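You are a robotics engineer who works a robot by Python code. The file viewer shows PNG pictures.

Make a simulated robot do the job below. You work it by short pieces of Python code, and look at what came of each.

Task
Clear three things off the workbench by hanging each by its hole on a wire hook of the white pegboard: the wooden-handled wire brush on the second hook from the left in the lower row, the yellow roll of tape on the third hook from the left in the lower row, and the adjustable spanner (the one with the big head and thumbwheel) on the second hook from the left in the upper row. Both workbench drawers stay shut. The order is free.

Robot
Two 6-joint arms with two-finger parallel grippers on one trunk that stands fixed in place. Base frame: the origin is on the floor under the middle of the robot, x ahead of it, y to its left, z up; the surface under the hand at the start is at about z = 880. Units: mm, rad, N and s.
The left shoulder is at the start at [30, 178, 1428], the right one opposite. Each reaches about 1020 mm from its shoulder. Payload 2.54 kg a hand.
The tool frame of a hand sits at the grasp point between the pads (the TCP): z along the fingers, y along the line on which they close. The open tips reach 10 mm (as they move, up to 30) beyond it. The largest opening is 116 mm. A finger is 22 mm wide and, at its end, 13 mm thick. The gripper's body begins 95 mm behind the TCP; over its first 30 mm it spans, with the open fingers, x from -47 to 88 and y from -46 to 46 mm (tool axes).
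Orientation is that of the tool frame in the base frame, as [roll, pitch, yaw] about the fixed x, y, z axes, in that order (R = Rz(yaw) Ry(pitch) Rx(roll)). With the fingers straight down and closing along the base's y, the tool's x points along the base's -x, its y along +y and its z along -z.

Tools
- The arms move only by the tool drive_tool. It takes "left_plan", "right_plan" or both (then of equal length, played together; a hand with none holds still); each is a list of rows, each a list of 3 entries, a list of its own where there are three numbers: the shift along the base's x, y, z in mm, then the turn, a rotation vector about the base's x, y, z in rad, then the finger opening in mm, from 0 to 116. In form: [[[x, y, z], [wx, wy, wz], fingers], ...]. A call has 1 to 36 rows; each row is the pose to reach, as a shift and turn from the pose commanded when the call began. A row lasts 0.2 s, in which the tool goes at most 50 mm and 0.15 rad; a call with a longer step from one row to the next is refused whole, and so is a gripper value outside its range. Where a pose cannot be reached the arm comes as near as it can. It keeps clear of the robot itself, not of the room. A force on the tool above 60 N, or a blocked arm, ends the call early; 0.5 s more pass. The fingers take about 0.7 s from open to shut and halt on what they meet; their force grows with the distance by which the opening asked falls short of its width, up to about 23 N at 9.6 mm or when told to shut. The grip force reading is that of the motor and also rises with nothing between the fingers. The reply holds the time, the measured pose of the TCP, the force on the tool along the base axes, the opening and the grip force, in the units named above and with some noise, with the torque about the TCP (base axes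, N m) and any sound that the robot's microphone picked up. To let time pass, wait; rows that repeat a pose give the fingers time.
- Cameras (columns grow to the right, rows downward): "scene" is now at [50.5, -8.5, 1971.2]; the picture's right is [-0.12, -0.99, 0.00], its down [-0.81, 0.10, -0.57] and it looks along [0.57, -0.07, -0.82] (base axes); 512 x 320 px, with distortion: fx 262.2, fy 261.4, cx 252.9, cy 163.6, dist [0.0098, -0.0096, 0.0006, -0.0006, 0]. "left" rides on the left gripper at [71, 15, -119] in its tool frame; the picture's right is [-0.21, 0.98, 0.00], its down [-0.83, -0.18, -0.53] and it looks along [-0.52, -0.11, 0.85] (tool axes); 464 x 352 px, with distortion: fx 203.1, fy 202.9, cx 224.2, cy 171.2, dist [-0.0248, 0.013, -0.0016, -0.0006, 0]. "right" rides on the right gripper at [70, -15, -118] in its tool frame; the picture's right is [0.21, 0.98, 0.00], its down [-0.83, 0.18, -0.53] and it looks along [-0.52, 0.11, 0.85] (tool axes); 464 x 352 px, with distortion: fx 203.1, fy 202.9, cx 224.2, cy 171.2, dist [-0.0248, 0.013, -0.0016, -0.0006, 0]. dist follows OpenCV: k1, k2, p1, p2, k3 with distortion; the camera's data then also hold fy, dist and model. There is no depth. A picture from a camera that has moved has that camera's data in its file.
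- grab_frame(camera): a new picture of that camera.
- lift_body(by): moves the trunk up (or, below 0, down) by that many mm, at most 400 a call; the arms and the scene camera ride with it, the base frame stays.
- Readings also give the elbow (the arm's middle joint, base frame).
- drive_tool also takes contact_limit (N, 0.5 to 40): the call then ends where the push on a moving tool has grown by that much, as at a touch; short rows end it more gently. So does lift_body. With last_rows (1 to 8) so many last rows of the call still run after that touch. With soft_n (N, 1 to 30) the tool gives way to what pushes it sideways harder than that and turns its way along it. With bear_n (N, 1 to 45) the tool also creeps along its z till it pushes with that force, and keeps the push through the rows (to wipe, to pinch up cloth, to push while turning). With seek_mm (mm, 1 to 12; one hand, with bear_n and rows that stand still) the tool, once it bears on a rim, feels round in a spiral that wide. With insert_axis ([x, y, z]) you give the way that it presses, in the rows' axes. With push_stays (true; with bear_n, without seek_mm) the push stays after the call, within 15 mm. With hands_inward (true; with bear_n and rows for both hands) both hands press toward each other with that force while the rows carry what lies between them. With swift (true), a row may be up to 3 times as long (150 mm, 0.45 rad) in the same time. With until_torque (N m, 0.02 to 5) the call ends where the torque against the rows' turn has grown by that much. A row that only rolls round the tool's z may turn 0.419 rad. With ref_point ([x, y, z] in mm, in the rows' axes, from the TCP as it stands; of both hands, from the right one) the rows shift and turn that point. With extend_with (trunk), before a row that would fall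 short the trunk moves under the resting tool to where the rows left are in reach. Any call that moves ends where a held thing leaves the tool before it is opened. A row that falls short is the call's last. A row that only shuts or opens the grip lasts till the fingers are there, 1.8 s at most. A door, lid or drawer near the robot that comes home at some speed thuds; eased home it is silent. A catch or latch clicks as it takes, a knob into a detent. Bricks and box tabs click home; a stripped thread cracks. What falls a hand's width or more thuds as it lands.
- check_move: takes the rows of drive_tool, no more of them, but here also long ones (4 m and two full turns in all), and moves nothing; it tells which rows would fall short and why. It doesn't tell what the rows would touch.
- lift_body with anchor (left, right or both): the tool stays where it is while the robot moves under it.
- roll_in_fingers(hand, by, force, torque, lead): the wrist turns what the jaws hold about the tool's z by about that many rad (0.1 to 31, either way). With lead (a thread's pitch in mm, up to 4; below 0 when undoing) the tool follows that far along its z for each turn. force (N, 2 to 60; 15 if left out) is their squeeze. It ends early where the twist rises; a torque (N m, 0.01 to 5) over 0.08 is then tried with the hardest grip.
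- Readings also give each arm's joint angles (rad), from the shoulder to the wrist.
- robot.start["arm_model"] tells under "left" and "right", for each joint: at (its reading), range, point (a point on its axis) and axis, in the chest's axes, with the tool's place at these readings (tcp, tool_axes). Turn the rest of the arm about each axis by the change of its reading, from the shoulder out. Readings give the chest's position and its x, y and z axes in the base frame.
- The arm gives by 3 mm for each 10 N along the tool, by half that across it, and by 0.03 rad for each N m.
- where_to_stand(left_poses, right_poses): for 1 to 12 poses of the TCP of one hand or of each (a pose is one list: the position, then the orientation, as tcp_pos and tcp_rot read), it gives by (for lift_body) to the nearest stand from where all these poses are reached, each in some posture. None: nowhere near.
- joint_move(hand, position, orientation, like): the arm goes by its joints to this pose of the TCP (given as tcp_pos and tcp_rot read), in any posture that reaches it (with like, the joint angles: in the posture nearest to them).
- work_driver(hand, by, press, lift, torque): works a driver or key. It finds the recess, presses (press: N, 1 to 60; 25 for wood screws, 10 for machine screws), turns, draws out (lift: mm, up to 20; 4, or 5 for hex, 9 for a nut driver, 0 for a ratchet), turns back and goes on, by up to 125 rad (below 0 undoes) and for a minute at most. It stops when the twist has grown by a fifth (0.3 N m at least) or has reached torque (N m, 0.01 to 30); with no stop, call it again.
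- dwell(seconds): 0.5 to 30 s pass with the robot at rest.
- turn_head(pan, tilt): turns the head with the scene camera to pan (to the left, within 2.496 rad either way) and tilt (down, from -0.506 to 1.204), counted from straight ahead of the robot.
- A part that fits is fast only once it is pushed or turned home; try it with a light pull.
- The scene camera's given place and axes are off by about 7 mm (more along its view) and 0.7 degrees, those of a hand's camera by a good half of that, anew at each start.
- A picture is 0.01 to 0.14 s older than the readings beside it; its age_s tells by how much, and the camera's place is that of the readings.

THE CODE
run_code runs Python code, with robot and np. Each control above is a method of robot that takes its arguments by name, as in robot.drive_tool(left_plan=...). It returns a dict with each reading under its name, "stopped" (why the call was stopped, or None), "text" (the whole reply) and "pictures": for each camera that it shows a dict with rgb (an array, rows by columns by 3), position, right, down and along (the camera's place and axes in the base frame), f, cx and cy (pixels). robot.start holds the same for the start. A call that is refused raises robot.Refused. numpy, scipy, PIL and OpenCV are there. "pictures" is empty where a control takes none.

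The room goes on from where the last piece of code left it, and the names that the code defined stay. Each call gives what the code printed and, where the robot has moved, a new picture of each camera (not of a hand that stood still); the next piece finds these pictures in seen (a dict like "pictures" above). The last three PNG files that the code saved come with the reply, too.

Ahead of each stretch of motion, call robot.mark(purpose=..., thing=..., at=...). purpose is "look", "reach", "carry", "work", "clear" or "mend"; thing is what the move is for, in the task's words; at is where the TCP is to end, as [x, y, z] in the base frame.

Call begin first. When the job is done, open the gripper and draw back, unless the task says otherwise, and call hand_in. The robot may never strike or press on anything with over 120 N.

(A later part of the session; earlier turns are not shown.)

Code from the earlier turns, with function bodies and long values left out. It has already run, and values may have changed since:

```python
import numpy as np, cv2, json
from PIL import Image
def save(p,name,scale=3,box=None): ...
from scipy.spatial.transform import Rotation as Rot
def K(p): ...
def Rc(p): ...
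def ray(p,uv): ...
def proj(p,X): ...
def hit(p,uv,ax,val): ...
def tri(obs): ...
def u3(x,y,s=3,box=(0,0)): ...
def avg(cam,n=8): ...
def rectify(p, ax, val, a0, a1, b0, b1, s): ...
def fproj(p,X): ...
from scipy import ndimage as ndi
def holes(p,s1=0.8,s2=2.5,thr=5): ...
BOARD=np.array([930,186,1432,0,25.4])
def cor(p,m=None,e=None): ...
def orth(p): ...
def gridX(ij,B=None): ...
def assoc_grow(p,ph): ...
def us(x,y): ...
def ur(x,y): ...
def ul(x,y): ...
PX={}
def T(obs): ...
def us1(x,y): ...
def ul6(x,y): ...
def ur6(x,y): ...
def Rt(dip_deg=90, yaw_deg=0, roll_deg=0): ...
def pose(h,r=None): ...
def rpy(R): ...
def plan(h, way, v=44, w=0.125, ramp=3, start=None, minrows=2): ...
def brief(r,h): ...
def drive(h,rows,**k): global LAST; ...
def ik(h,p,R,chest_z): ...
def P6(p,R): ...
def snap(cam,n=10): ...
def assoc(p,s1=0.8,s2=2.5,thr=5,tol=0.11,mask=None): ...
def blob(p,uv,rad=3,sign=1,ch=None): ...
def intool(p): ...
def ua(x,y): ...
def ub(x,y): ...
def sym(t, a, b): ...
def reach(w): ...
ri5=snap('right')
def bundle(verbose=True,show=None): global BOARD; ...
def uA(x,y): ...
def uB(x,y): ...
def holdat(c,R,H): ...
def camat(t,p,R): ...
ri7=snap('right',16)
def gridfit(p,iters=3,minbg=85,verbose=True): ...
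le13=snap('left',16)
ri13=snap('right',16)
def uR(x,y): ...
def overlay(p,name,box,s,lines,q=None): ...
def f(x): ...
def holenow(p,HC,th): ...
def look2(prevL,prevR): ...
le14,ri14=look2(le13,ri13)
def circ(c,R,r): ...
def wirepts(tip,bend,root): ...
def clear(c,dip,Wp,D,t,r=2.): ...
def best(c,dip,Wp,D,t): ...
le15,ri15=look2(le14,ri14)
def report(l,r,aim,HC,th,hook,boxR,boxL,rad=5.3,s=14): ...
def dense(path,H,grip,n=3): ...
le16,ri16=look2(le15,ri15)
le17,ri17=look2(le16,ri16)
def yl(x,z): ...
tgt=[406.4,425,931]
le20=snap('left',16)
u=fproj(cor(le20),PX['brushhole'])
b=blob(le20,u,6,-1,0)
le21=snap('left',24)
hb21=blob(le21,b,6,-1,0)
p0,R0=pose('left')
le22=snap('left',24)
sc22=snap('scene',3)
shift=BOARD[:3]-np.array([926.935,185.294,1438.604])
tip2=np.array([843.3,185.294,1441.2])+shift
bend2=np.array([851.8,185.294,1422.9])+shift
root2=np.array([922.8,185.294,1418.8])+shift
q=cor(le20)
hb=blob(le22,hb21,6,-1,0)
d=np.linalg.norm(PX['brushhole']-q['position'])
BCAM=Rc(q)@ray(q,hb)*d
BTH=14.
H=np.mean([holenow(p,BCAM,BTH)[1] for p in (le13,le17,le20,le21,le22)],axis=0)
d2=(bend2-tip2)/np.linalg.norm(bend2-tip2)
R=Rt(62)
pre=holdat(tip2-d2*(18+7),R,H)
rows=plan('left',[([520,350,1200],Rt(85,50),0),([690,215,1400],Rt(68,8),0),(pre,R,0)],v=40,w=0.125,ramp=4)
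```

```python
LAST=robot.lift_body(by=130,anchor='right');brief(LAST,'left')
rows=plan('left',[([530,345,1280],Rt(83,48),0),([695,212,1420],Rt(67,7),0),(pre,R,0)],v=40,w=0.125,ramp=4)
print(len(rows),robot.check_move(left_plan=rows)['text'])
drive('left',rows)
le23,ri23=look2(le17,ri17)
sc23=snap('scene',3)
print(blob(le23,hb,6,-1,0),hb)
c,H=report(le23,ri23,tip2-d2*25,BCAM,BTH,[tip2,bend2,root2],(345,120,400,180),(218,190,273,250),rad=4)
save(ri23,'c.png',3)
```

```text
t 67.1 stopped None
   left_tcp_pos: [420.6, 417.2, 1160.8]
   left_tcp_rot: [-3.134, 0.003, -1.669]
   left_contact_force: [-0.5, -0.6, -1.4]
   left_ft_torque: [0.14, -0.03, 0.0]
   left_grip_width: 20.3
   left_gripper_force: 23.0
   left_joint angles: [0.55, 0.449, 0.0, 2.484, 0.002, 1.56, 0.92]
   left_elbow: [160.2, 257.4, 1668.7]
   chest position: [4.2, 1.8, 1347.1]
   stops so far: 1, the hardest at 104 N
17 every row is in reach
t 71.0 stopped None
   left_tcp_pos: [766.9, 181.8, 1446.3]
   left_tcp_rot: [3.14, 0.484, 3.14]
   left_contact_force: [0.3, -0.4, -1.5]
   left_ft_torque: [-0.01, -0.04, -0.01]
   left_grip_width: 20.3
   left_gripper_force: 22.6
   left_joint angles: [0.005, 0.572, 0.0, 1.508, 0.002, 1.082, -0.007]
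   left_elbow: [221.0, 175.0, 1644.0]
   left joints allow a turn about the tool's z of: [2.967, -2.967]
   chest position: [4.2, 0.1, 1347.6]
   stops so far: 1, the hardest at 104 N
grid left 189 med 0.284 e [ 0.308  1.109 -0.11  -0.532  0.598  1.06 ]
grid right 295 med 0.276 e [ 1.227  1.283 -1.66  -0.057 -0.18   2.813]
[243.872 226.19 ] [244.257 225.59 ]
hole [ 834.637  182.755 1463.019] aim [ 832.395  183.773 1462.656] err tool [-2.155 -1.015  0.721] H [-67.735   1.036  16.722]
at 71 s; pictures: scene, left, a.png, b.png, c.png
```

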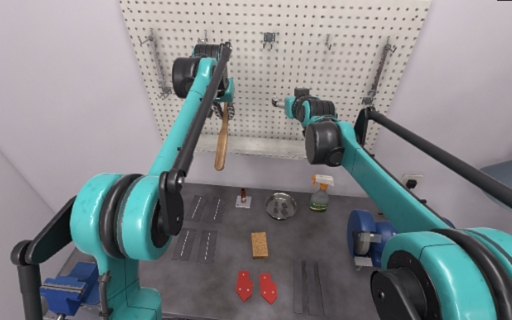

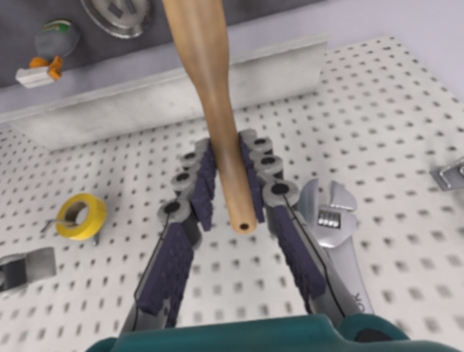

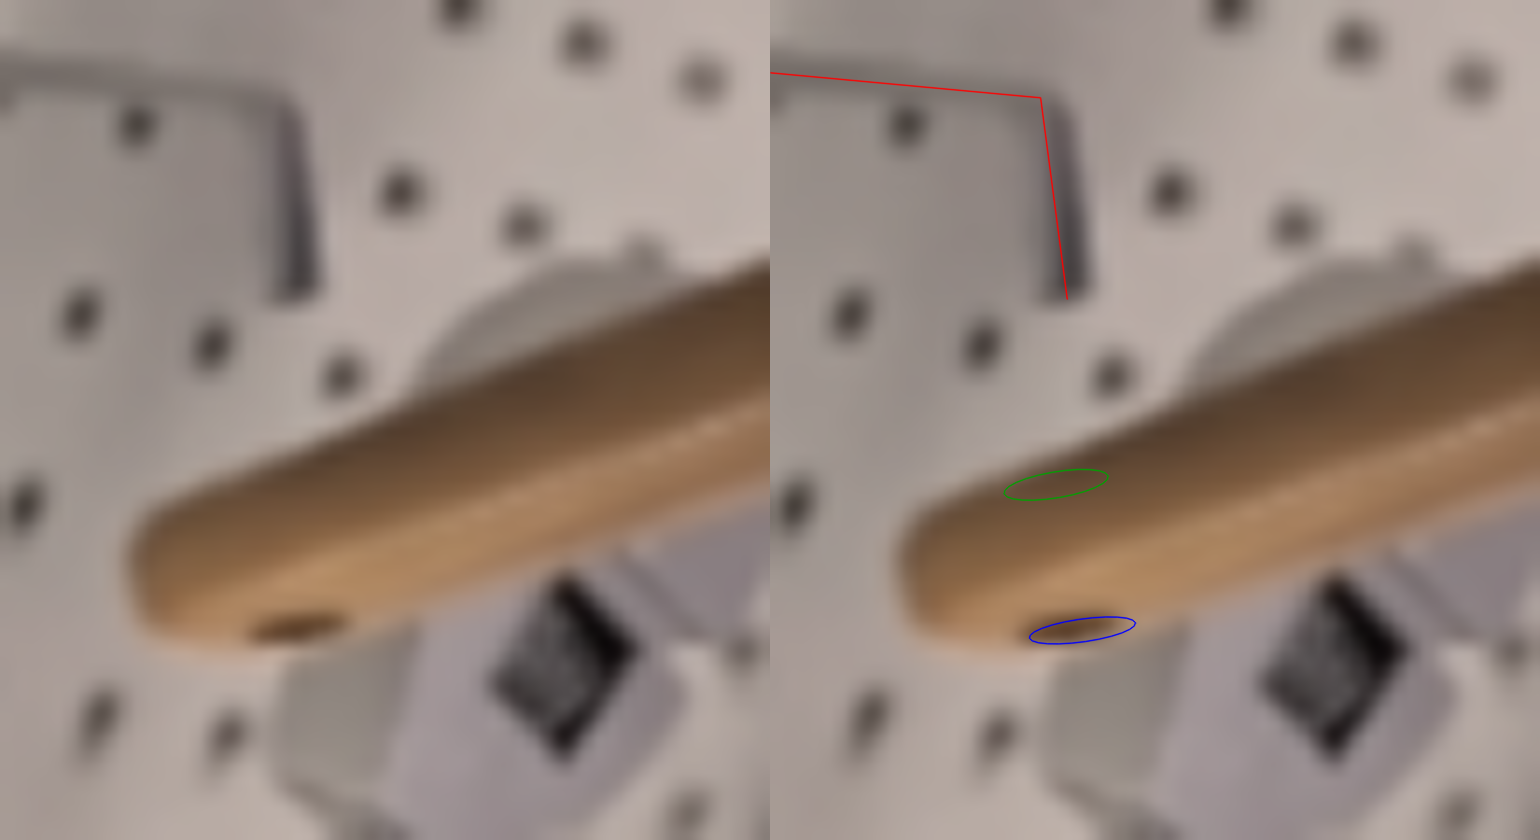

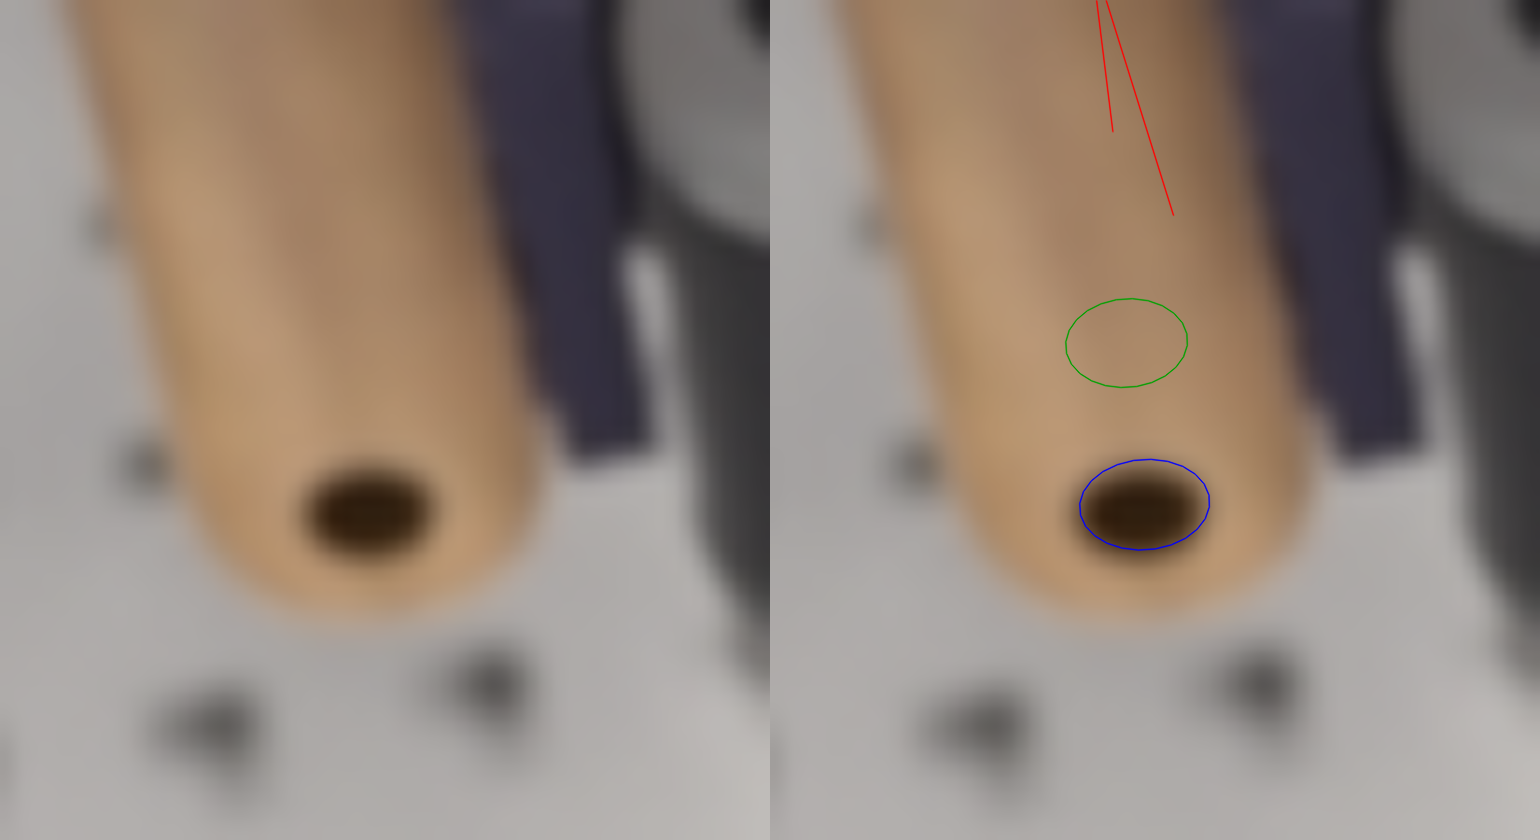

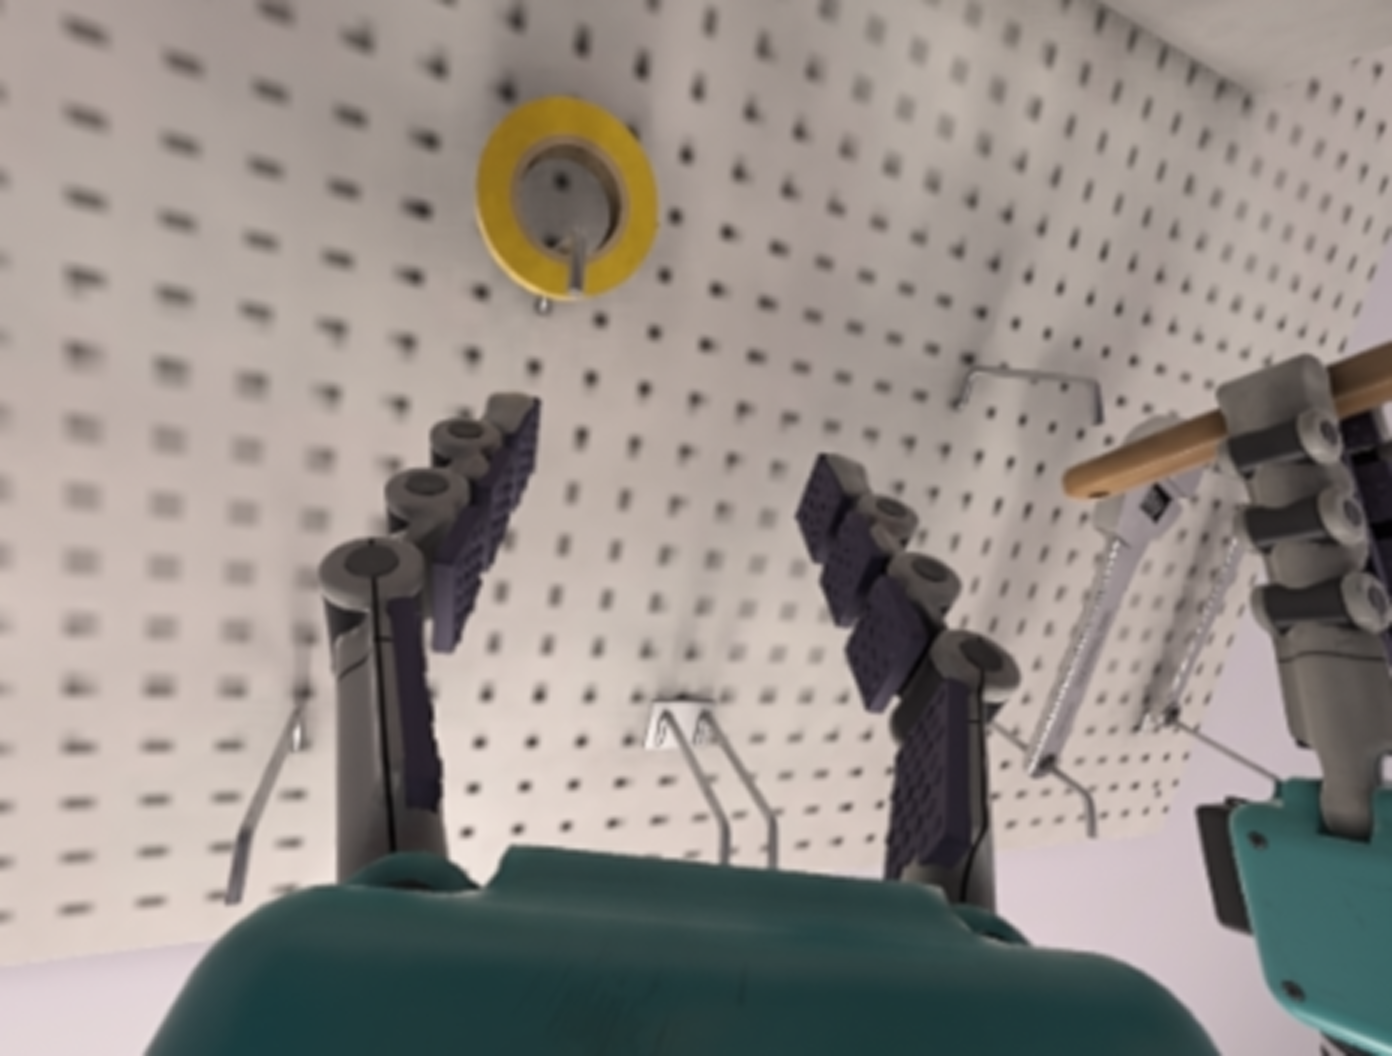

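```python
def recty(p,y,x0,x1,z0,z1,s):
    A=np.arange(x0,x1,1/s);B=np.arange(z0,z1,-1/s);AA,BB=np.meshgrid(A,B)
    uv=fproj(cor(p),np.stack([AA,0*AA+y,BB],-1)).astype(np.float32)
    im=cv2.remap(p['rgbf'] if 'rgbf' in p else p['rgb'].astype(np.float32),uv[...,0],uv[...,1],cv2.INTER_CUBIC)
    return np.clip(im,0,255).astype(np.uint8)
hb=blob(le23,hb,6.5,-1,0)
X,res=T([(le23,hb),(ri23,u3(298,628,14,(345,120)))]);q=cor(le23);print(X,res,Rc(q)@(X-q['position']),BCAM)
Image.fromarray(recty(ri23,X[1],740,870,1485,1405,10)).save('a.png')
ims=[recty(p,tip2[1],830,880,1450,1410,12) for p in (ri5,ri7,ri13,le16)]
Image.fromarray(np.vstack([np.hstack(ims[:2]),np.hstack(ims[2:])])).save('b.png')
def profile(p,P0,P1,f0,f1):
    q=cor(p);d=(P1-P0)/np.linalg.norm(P1-P0);o=np.arange(-7,7.01,.25);out=[]
    g=(p['rgbf'].mean(2)/255)
    for f in np.linspace(f0,f1,15):
        P=P0+(P1-P0)*f;n=np.cross(P-q['position'],d);n/=np.linalg.norm(n)
        uv=fproj(q,P+o[:,None]*n);out.append(ndi.map_coordinates(g,[uv[:,1],uv[:,0]],order=3))
    return o,np.median(out,0),n
import PIL.ImageDraw as ID
im=Image.new('RGB',(1400,700),'white');dr=ID.Draw(im)
for k in range(-7,8): dr.line([(700+k*100,0),(700+k*100,700)],fill=(200,200,200))
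tU=np.array([833.6,261.494,1644.9])+shift;bU=np.array([842.2,261.494,1626.5])+shift
for p,a,b_,f0,f1,col in ((ri5,tip2,bend2,.15,.4,'red'),(ri5,tip2,bend2,.55,.8,'orange'),(le16,tip2,bend2,.15,.4,'blue'),(le16,tip2,bend2,.5,.7,'cyan'),(ri5,bend2,root2,.1,.4,'green'),(le16,bend2,root2,.15,.4,'magenta'),(ri5,tU,bU,.2,.8,'black')):
    o,v,n=profile(p,a,b_,f0,f1);dr.line([(700+x*100,700-y*800) for x,y in zip(o,v)],fill=col,width=2)
    gv=np.gradient(v);print(col,n,o[np.argmin(gv)],o[np.argmax(gv)])
im.save('c.png')
```

```text
[ 832.341  182.29  1469.341] [array([ 0. , -0.1]), array([-0. ,  0.1])] [ 17.023  47.543 175.12 ] [ 17.273  46.886 174.31 ]
red [-0.719  0.61  -0.334] -0.5 1.75
orange [-0.719  0.61  -0.334] 7.0 2.0
blue [0.584 0.765 0.271] -1.5 0.75
cyan [0.584 0.765 0.271] -1.75 2.75
green [-0.057 -0.113 -0.992] -2.5 2.0
magenta [ 0.052 -0.427  0.903] -2.0 2.75
black [-0.698  0.638 -0.326] -2.5 2.0
at 71 s; pictures: a.png, b.png, c.png
```

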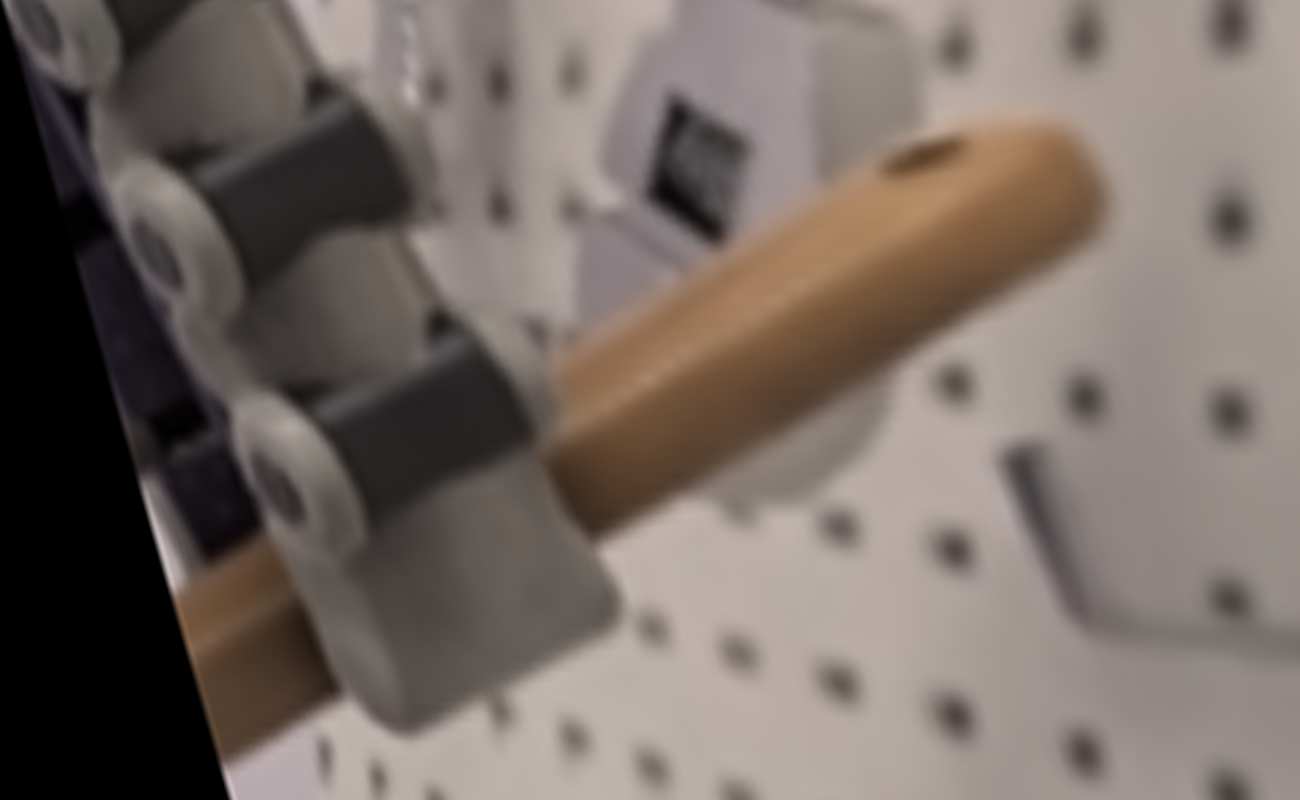

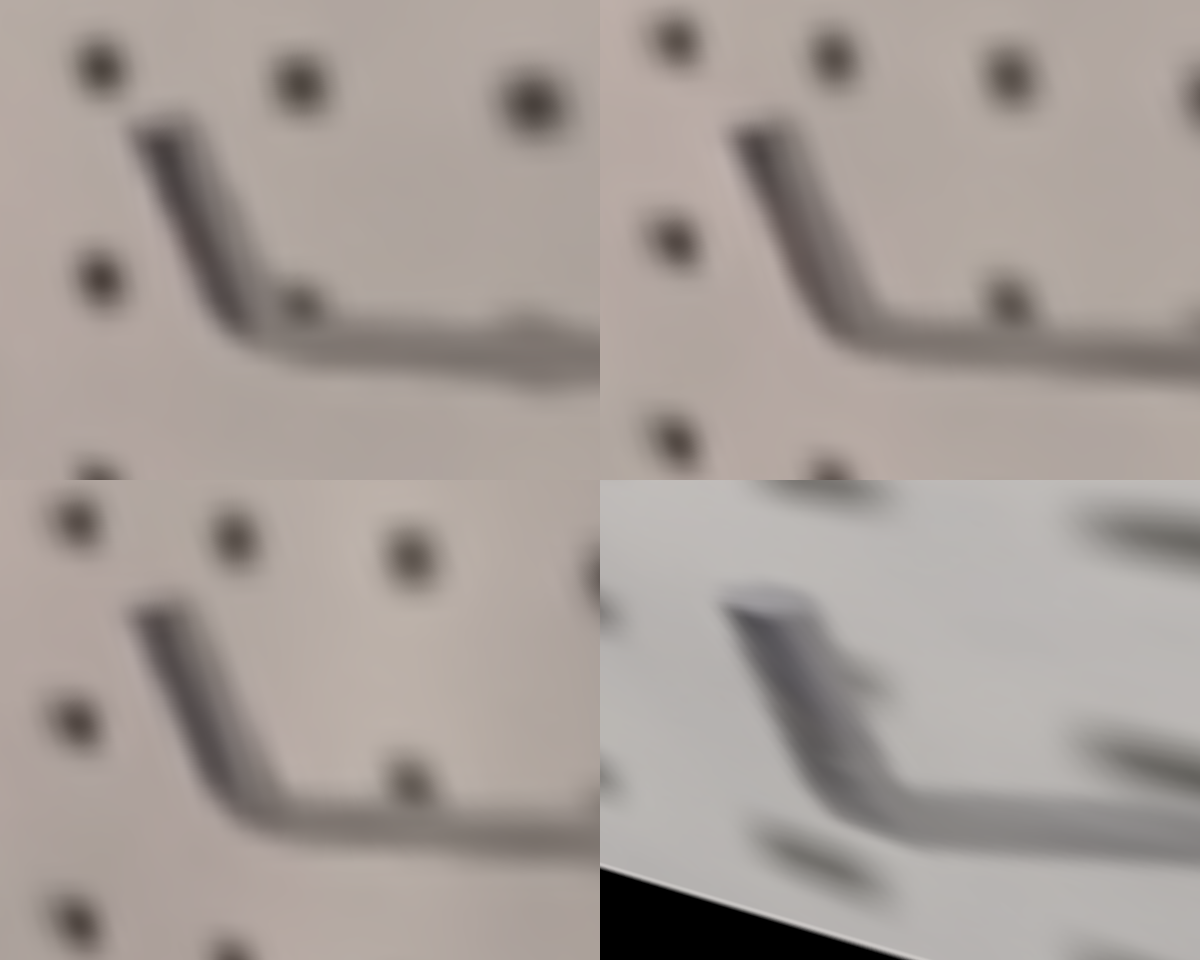

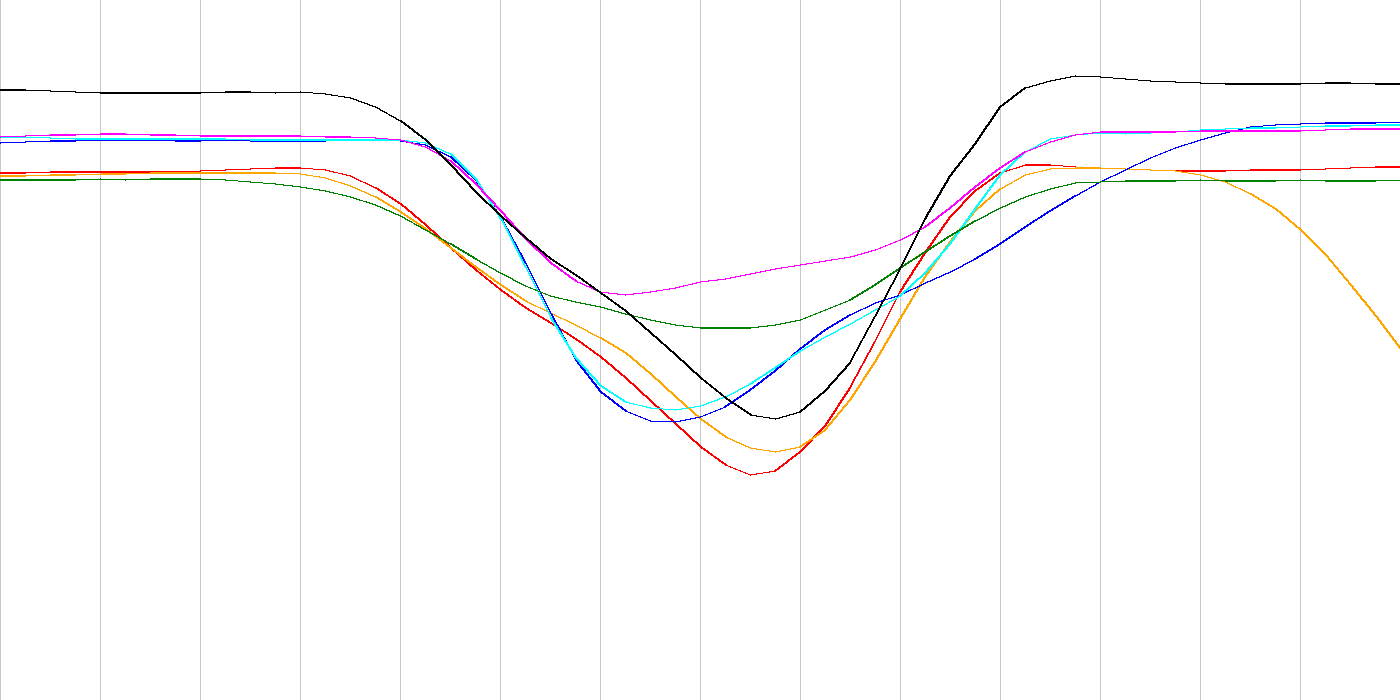

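```python
tip2=np.array([843.4,183.9,1440.0]);bend2=np.array([851.9,183.9,1422.0]);root2=np.array([922.4,183.9,1417.9])
d2=(bend2-tip2)/np.linalg.norm(bend2-tip2);m2=(root2-bend2)/np.linalg.norm(root2-bend2)
BDIST=np.linalg.norm([17.02,47.54,175.12]);OFF=2.0;hb0=hb.copy()
def dip(R): return np.degrees(np.arctan2(-R[2,2],R[0,2]))
def brush(l,r,px,aim,off=None,boxR=(340,110,395,170),boxL=(218,200,273,260),pr=None):
    q=cor(l);off=OFF if off is None else off
    top=q['position']+ray(q,px)*BDIST
    if pr is not None:
        top,res=T([(l,px),(r,pr)]);print('tri res',res,'dist',np.linalg.norm(top-q['position']))
    Rb=Rot.from_euler('y',-off,degrees=True).as_matrix()@l['R']
    c=top+Rb[:,2]*BTH/2;H=l['R'].T@(c-l['tcp'])
    print('hole',c,'dip',round(dip(Rb),1),'aim',aim,'err',Rb.T@(c-aim),'H',H)
    LL=[([tip2,bend2,root2],(255,0,0)),(circ(c+Rb[:,2]*BTH/2,Rb,4),(0,160,0)),(circ(top,Rb,4),(0,0,255))]
    overlay(r,'a.png',boxR,14,LL);overlay(l,'b.png',boxL,14,LL)
    return c,H
c,H=brush(le23,ri23,hb,tip2-d2*25)
R=Rt(65.5);cA=tip2-d2*10
rows=plan('left',[(holdat(cA-d2*6,R,H),R,0),(holdat(cA,R,H),R,0)],v=4,w=0.04,ramp=2)
print(len(rows),robot.check_move(left_plan=rows)['text'])
drive('left',rows,contact_limit=3)
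le24,ri24=look2(le23,ri23)
hb=blob(le24,hb,6.5,-1,0);print(hb,hb0)
c,H=brush(le24,ri24,hb,cA)
```

```text
hole [ 835.83   182.281 1463.34 ] dip 60.3 aim [ 832.725  183.9   1462.606] err [-3.063 -1.615  0.902] H [-68.941   0.564  16.993]
5 every row is in reach
t 72.5 stopped None
   left_tcp_pos: [768.9, 184.8, 1435.5]
   left_tcp_rot: [3.141, 0.429, 3.14]
   left_contact_force: [-0.1, 0.4, -1.3]
   left_ft_torque: [0.01, -0.08, 0.0]
   left_grip_width: 20.3
   left_gripper_force: 22.6
   left_joint angles: [0.007, 0.621, 0.0, 1.491, 0.002, 1.138, -0.009]
   left_elbow: [236.7, 179.1, 1638.6]
   left joints allow a turn about the tool's z of: [2.967, -2.967]
   chest position: [4.2, 0.1, 1347.6]
   stops so far: 1, the hardest at 104 N
grid left 172 med 0.3 e [ 0.349  0.674  0.264 -1.833  0.636  1.575]
grid right 285 med 0.276 e [ 1.194  1.257 -1.746 -0.018 -0.099  2.805]
[243.847 226.257] [243.873 226.19 ]
hole [ 838.285  183.886 1449.604] dip 63.4 aim [ 839.13   183.9   1449.042] err [ 0.504 -0.014 -0.88 ] H [-68.966  -0.813  16.035]
at 73 s; pictures: scene, left, a.png, b.png
```

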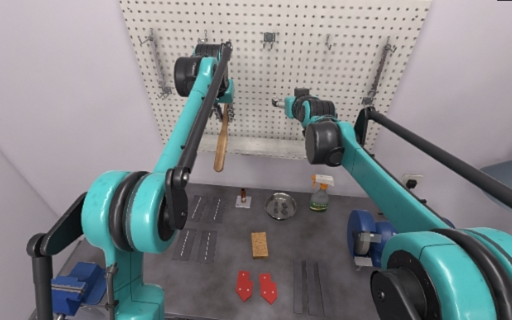

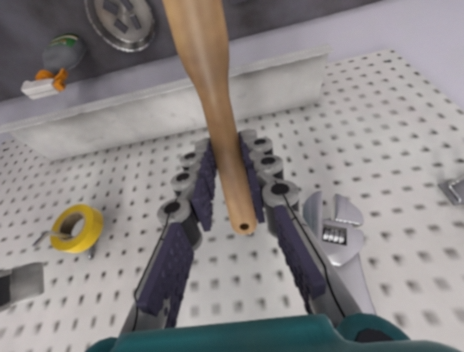

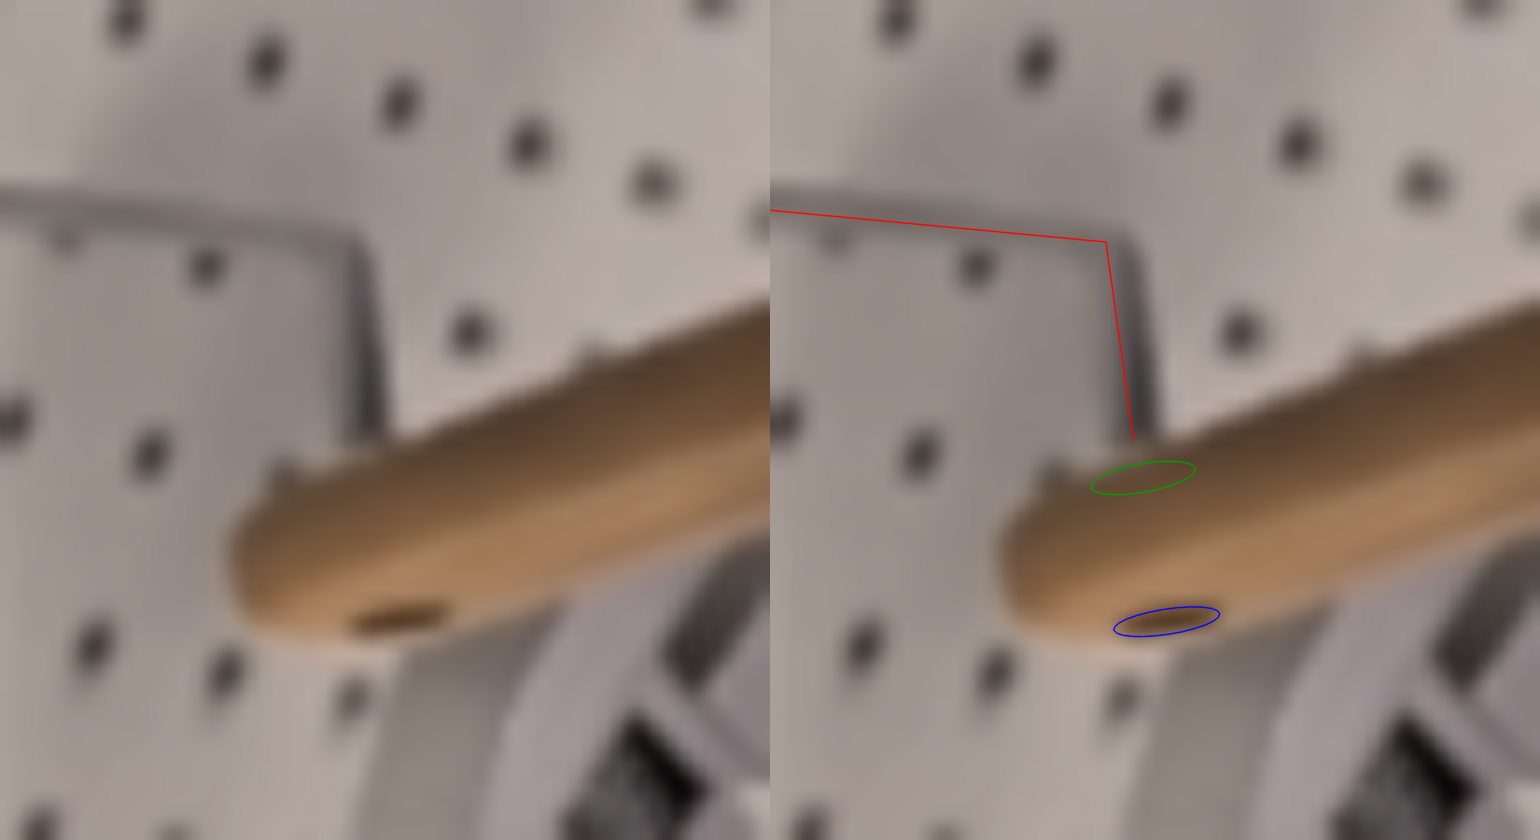

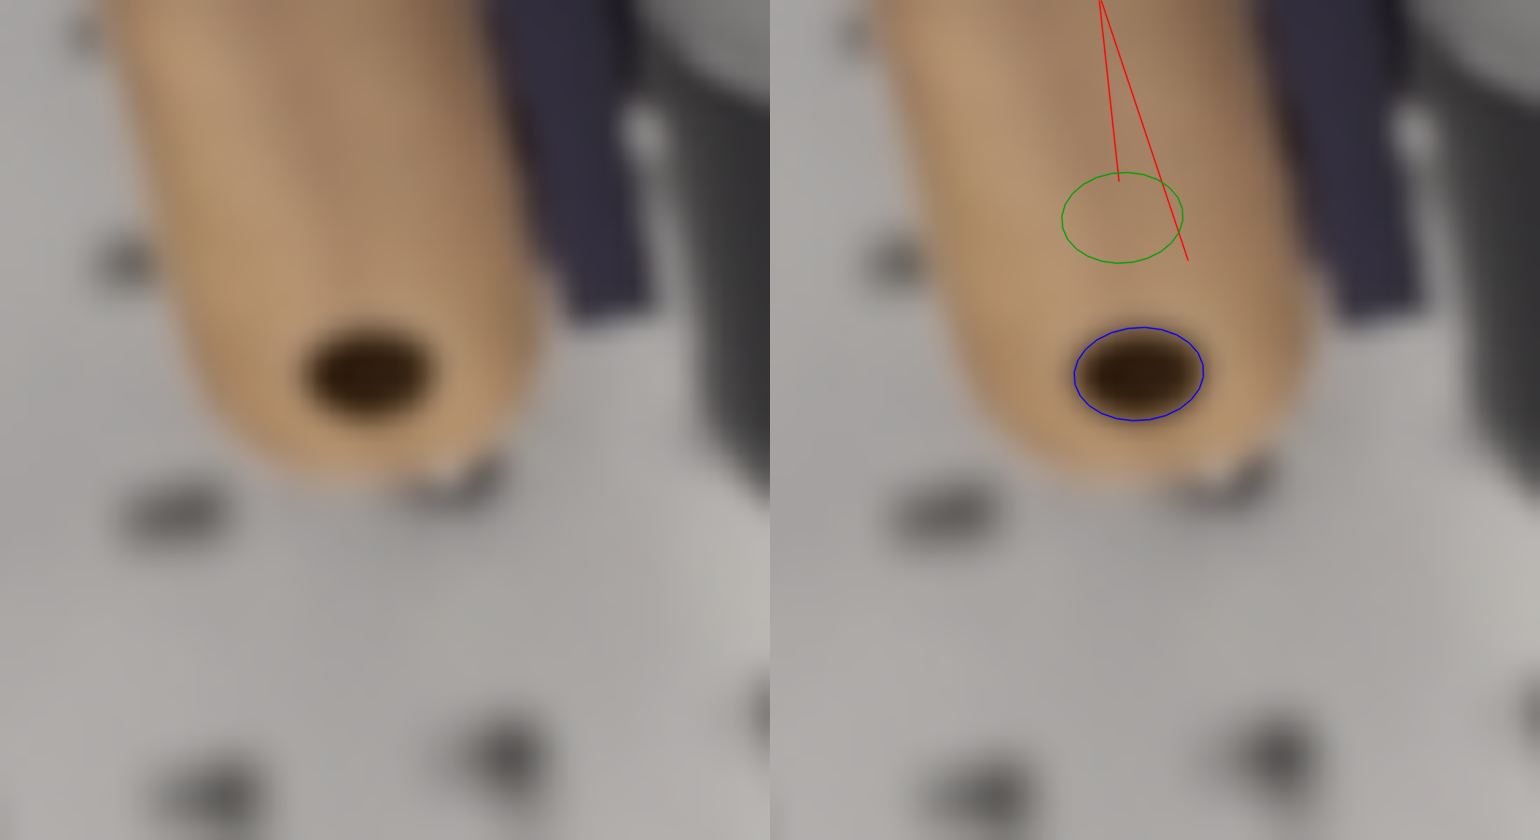

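```python
W2=wirepts(tip2,bend2,root2)
def best2(c0,D=8,t=14,r=2.35,dips=np.arange(0,72,1.)):
    b=(-9,None,None)
    for d in dips:
        x=Rt(d)[:,0];L=(W2-c0)@Rt(d);L=L[np.abs(L[:,2])<t/2+4];dz=np.maximum(np.abs(L[:,2])-t/2,0)
        for o in np.arange(-4,4.01,.1):
            dx=D/2-np.abs(L[:,0]-o);v=np.where(dx>0,np.hypot(dx,dz),np.where(dz>0,dz,dx)).min()-r
            if v>b[0]: b=(v,c0+x*o,d)
    return b
path2=[]
for s in (-12,-10,-8,-6,-4,-2,0,2,4,6,8,10):
    v,cc,d=best2(bend2+(d2*s if s<0 else m2*s));path2.append((s,cc,d));print(s,cc,d,round(v,2))
R=Rt(65.5);cB=bend2-d2*9.5
rows=plan('left',[(holdat(tip2-d2*8,R,H),R,0),(holdat(cB,R,H),R,0)],v=2.5,w=0.04,ramp=2)
print(len(rows))
drive('left',rows,contact_limit=3)
le25,ri25=look2(le24,ri24)
print(blob(le25,hb,6.5,-1,0),hb)
c,H=brush(le25,ri25,hb,cB)
```

```text
-12 [ 846.776  183.9   1432.851] 65.0 1.62
-10 [ 847.63   183.9   1431.042] 65.0 1.62
-8 [ 848.484  183.9   1429.234] 60.0 1.02
-6 [ 849.418  183.9   1427.486] 53.0 0.24
-4 [ 850.624  183.9   1426.034] 46.0 -0.24
-2 [ 851.882  183.9   1424.804] 40.0 -0.52
0 [ 853.13   183.9   1423.824] 34.0 -0.59
2 [ 854.507  183.9   1423.032] 28.0 -0.53
4 [ 856.118  183.9   1422.324] 22.0 -0.23
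6 [ 857.942  183.9   1421.845] 15.0 0.24
8 [ 859.887  183.9   1421.536] 8.0 1.02
10 [ 861.883  183.9   1421.419] 3.0 1.61
10
t 75.0 stopped None
   left_tcp_pos: [778.0, 184.1, 1416.7]
   left_tcp_rot: [3.141, 0.429, 3.14]
   left_contact_force: [0.2, -0.4, -1.7]
   left_ft_torque: [-0.02, -0.08, -0.02]
   left_grip_width: 20.3
   left_gripper_force: 23.5
   left_joint angles: [0.009, 0.651, 0.0, 1.529, 0.002, 1.138, -0.01]
   left_elbow: [245.7, 179.7, 1629.0]
   left joints allow a turn about the tool's z of: [2.967, -2.967]
   chest position: [4.2, 0.1, 1347.6]
   stops so far: 1, the hardest at 104 N
grid left 148 med 0.306 e [-0.508 -0.205 -0.251 -0.531  1.412 -0.216]
grid right 266 med 0.289 e [ 1.136  1.173 -1.646  0.003 -0.08   2.839]
[244.211 225.675] [243.847 226.257]
hole [ 847.642  184.519 1430.954] dip 63.4 aim [ 847.843  183.9   1430.59 ] err [ 0.018  0.619 -0.416] H [-69.26    0.52   16.006]
at 75 s; pictures: scene, left, a.png, b.png
```

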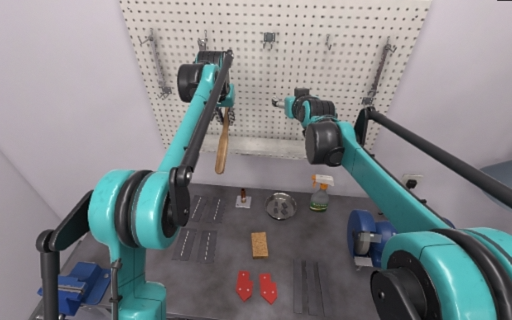

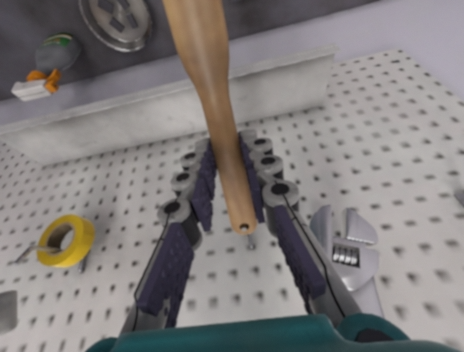

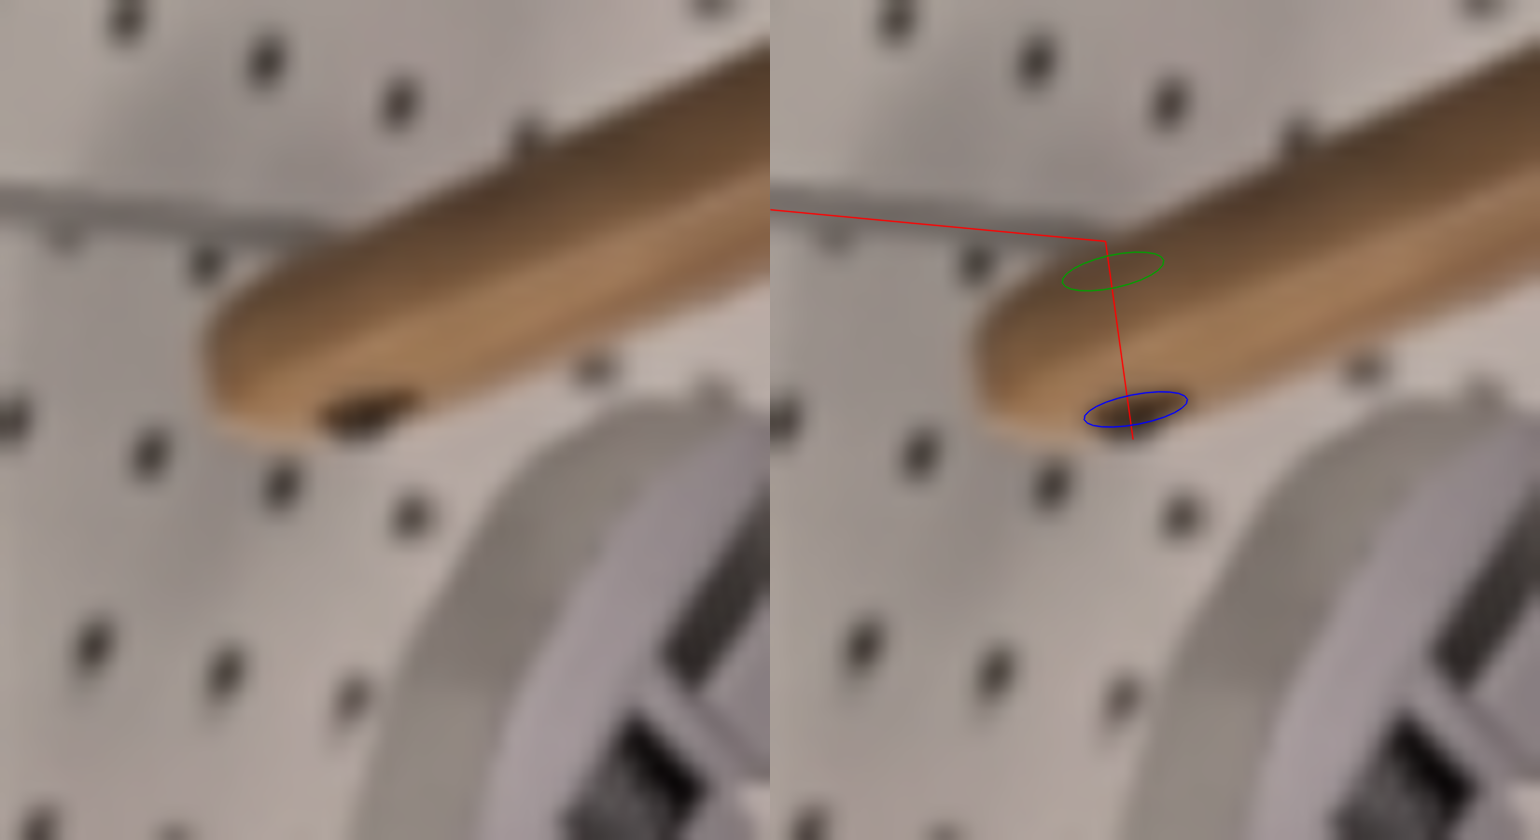

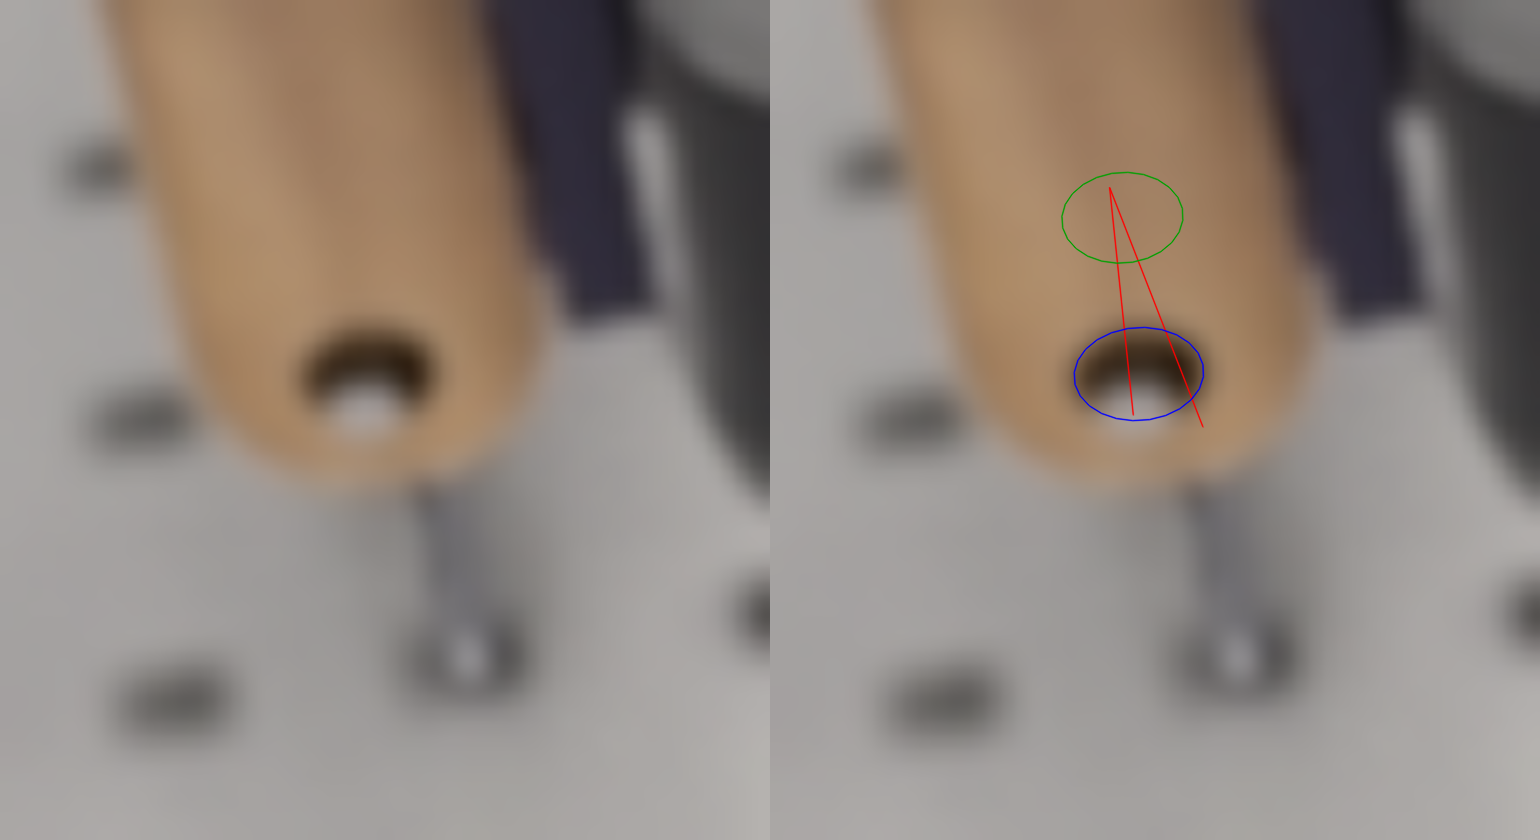

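```python
H=np.array([-69.2,0.5,16.1])
seg=[(cc,d+OFF) for s,cc,d in path2 if -8<=s<=0]
way=dense(seg,H,0)
rows=plan('left',way,v=3.5,w=0.045,ramp=2)
print(len(rows),robot.check_move(left_plan=rows)['text'])
drive('left',rows,contact_limit=6)
le26,ri26=look2(le25,ri25)
c,H=brush(le26,ri26,hb,seg[-1][0])
Image.fromarray(recty(ri26,183.9,760,890,1455,1345,8)).save('c.png')
```

```text
15 every row is in reach
t 78.6 stopped None
   left_tcp_pos: [800.4, 184.4, 1379.1]
   left_tcp_rot: [3.139, 0.937, 3.14]
   left_contact_force: [0.3, -1.4, 1.0]
   left_ft_torque: [0.0, -0.09, 0.0]
   left_grip_width: 20.3
   left_gripper_force: 22.7
   left_joint angles: [0.009, 0.499, 0.0, 1.99, 0.009, 0.63, -0.012]
   left_elbow: [198.3, 180.9, 1655.7]
   left joints allow a turn about the tool's z of: [2.967, -2.967]
   chest position: [3.7, -0.1, 1347.6]
   stops so far: 1, the hardest at 104 N
grid left 181 med 0.354 e [0.063 1.144 0.557 0.476 0.657 1.449]
grid right 274 med 0.278 e [ 1.245  1.288 -1.804 -0.075 -0.145  2.731]
hole [ 853.84   183.57  1423.976] dip 34.3 aim [ 853.13   183.9   1423.824] err [-0.526 -0.33   0.5  ] H [-67.809  -0.787  16.484]
at 79 s; pictures: scene, left, a.png, b.png, c.png
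```

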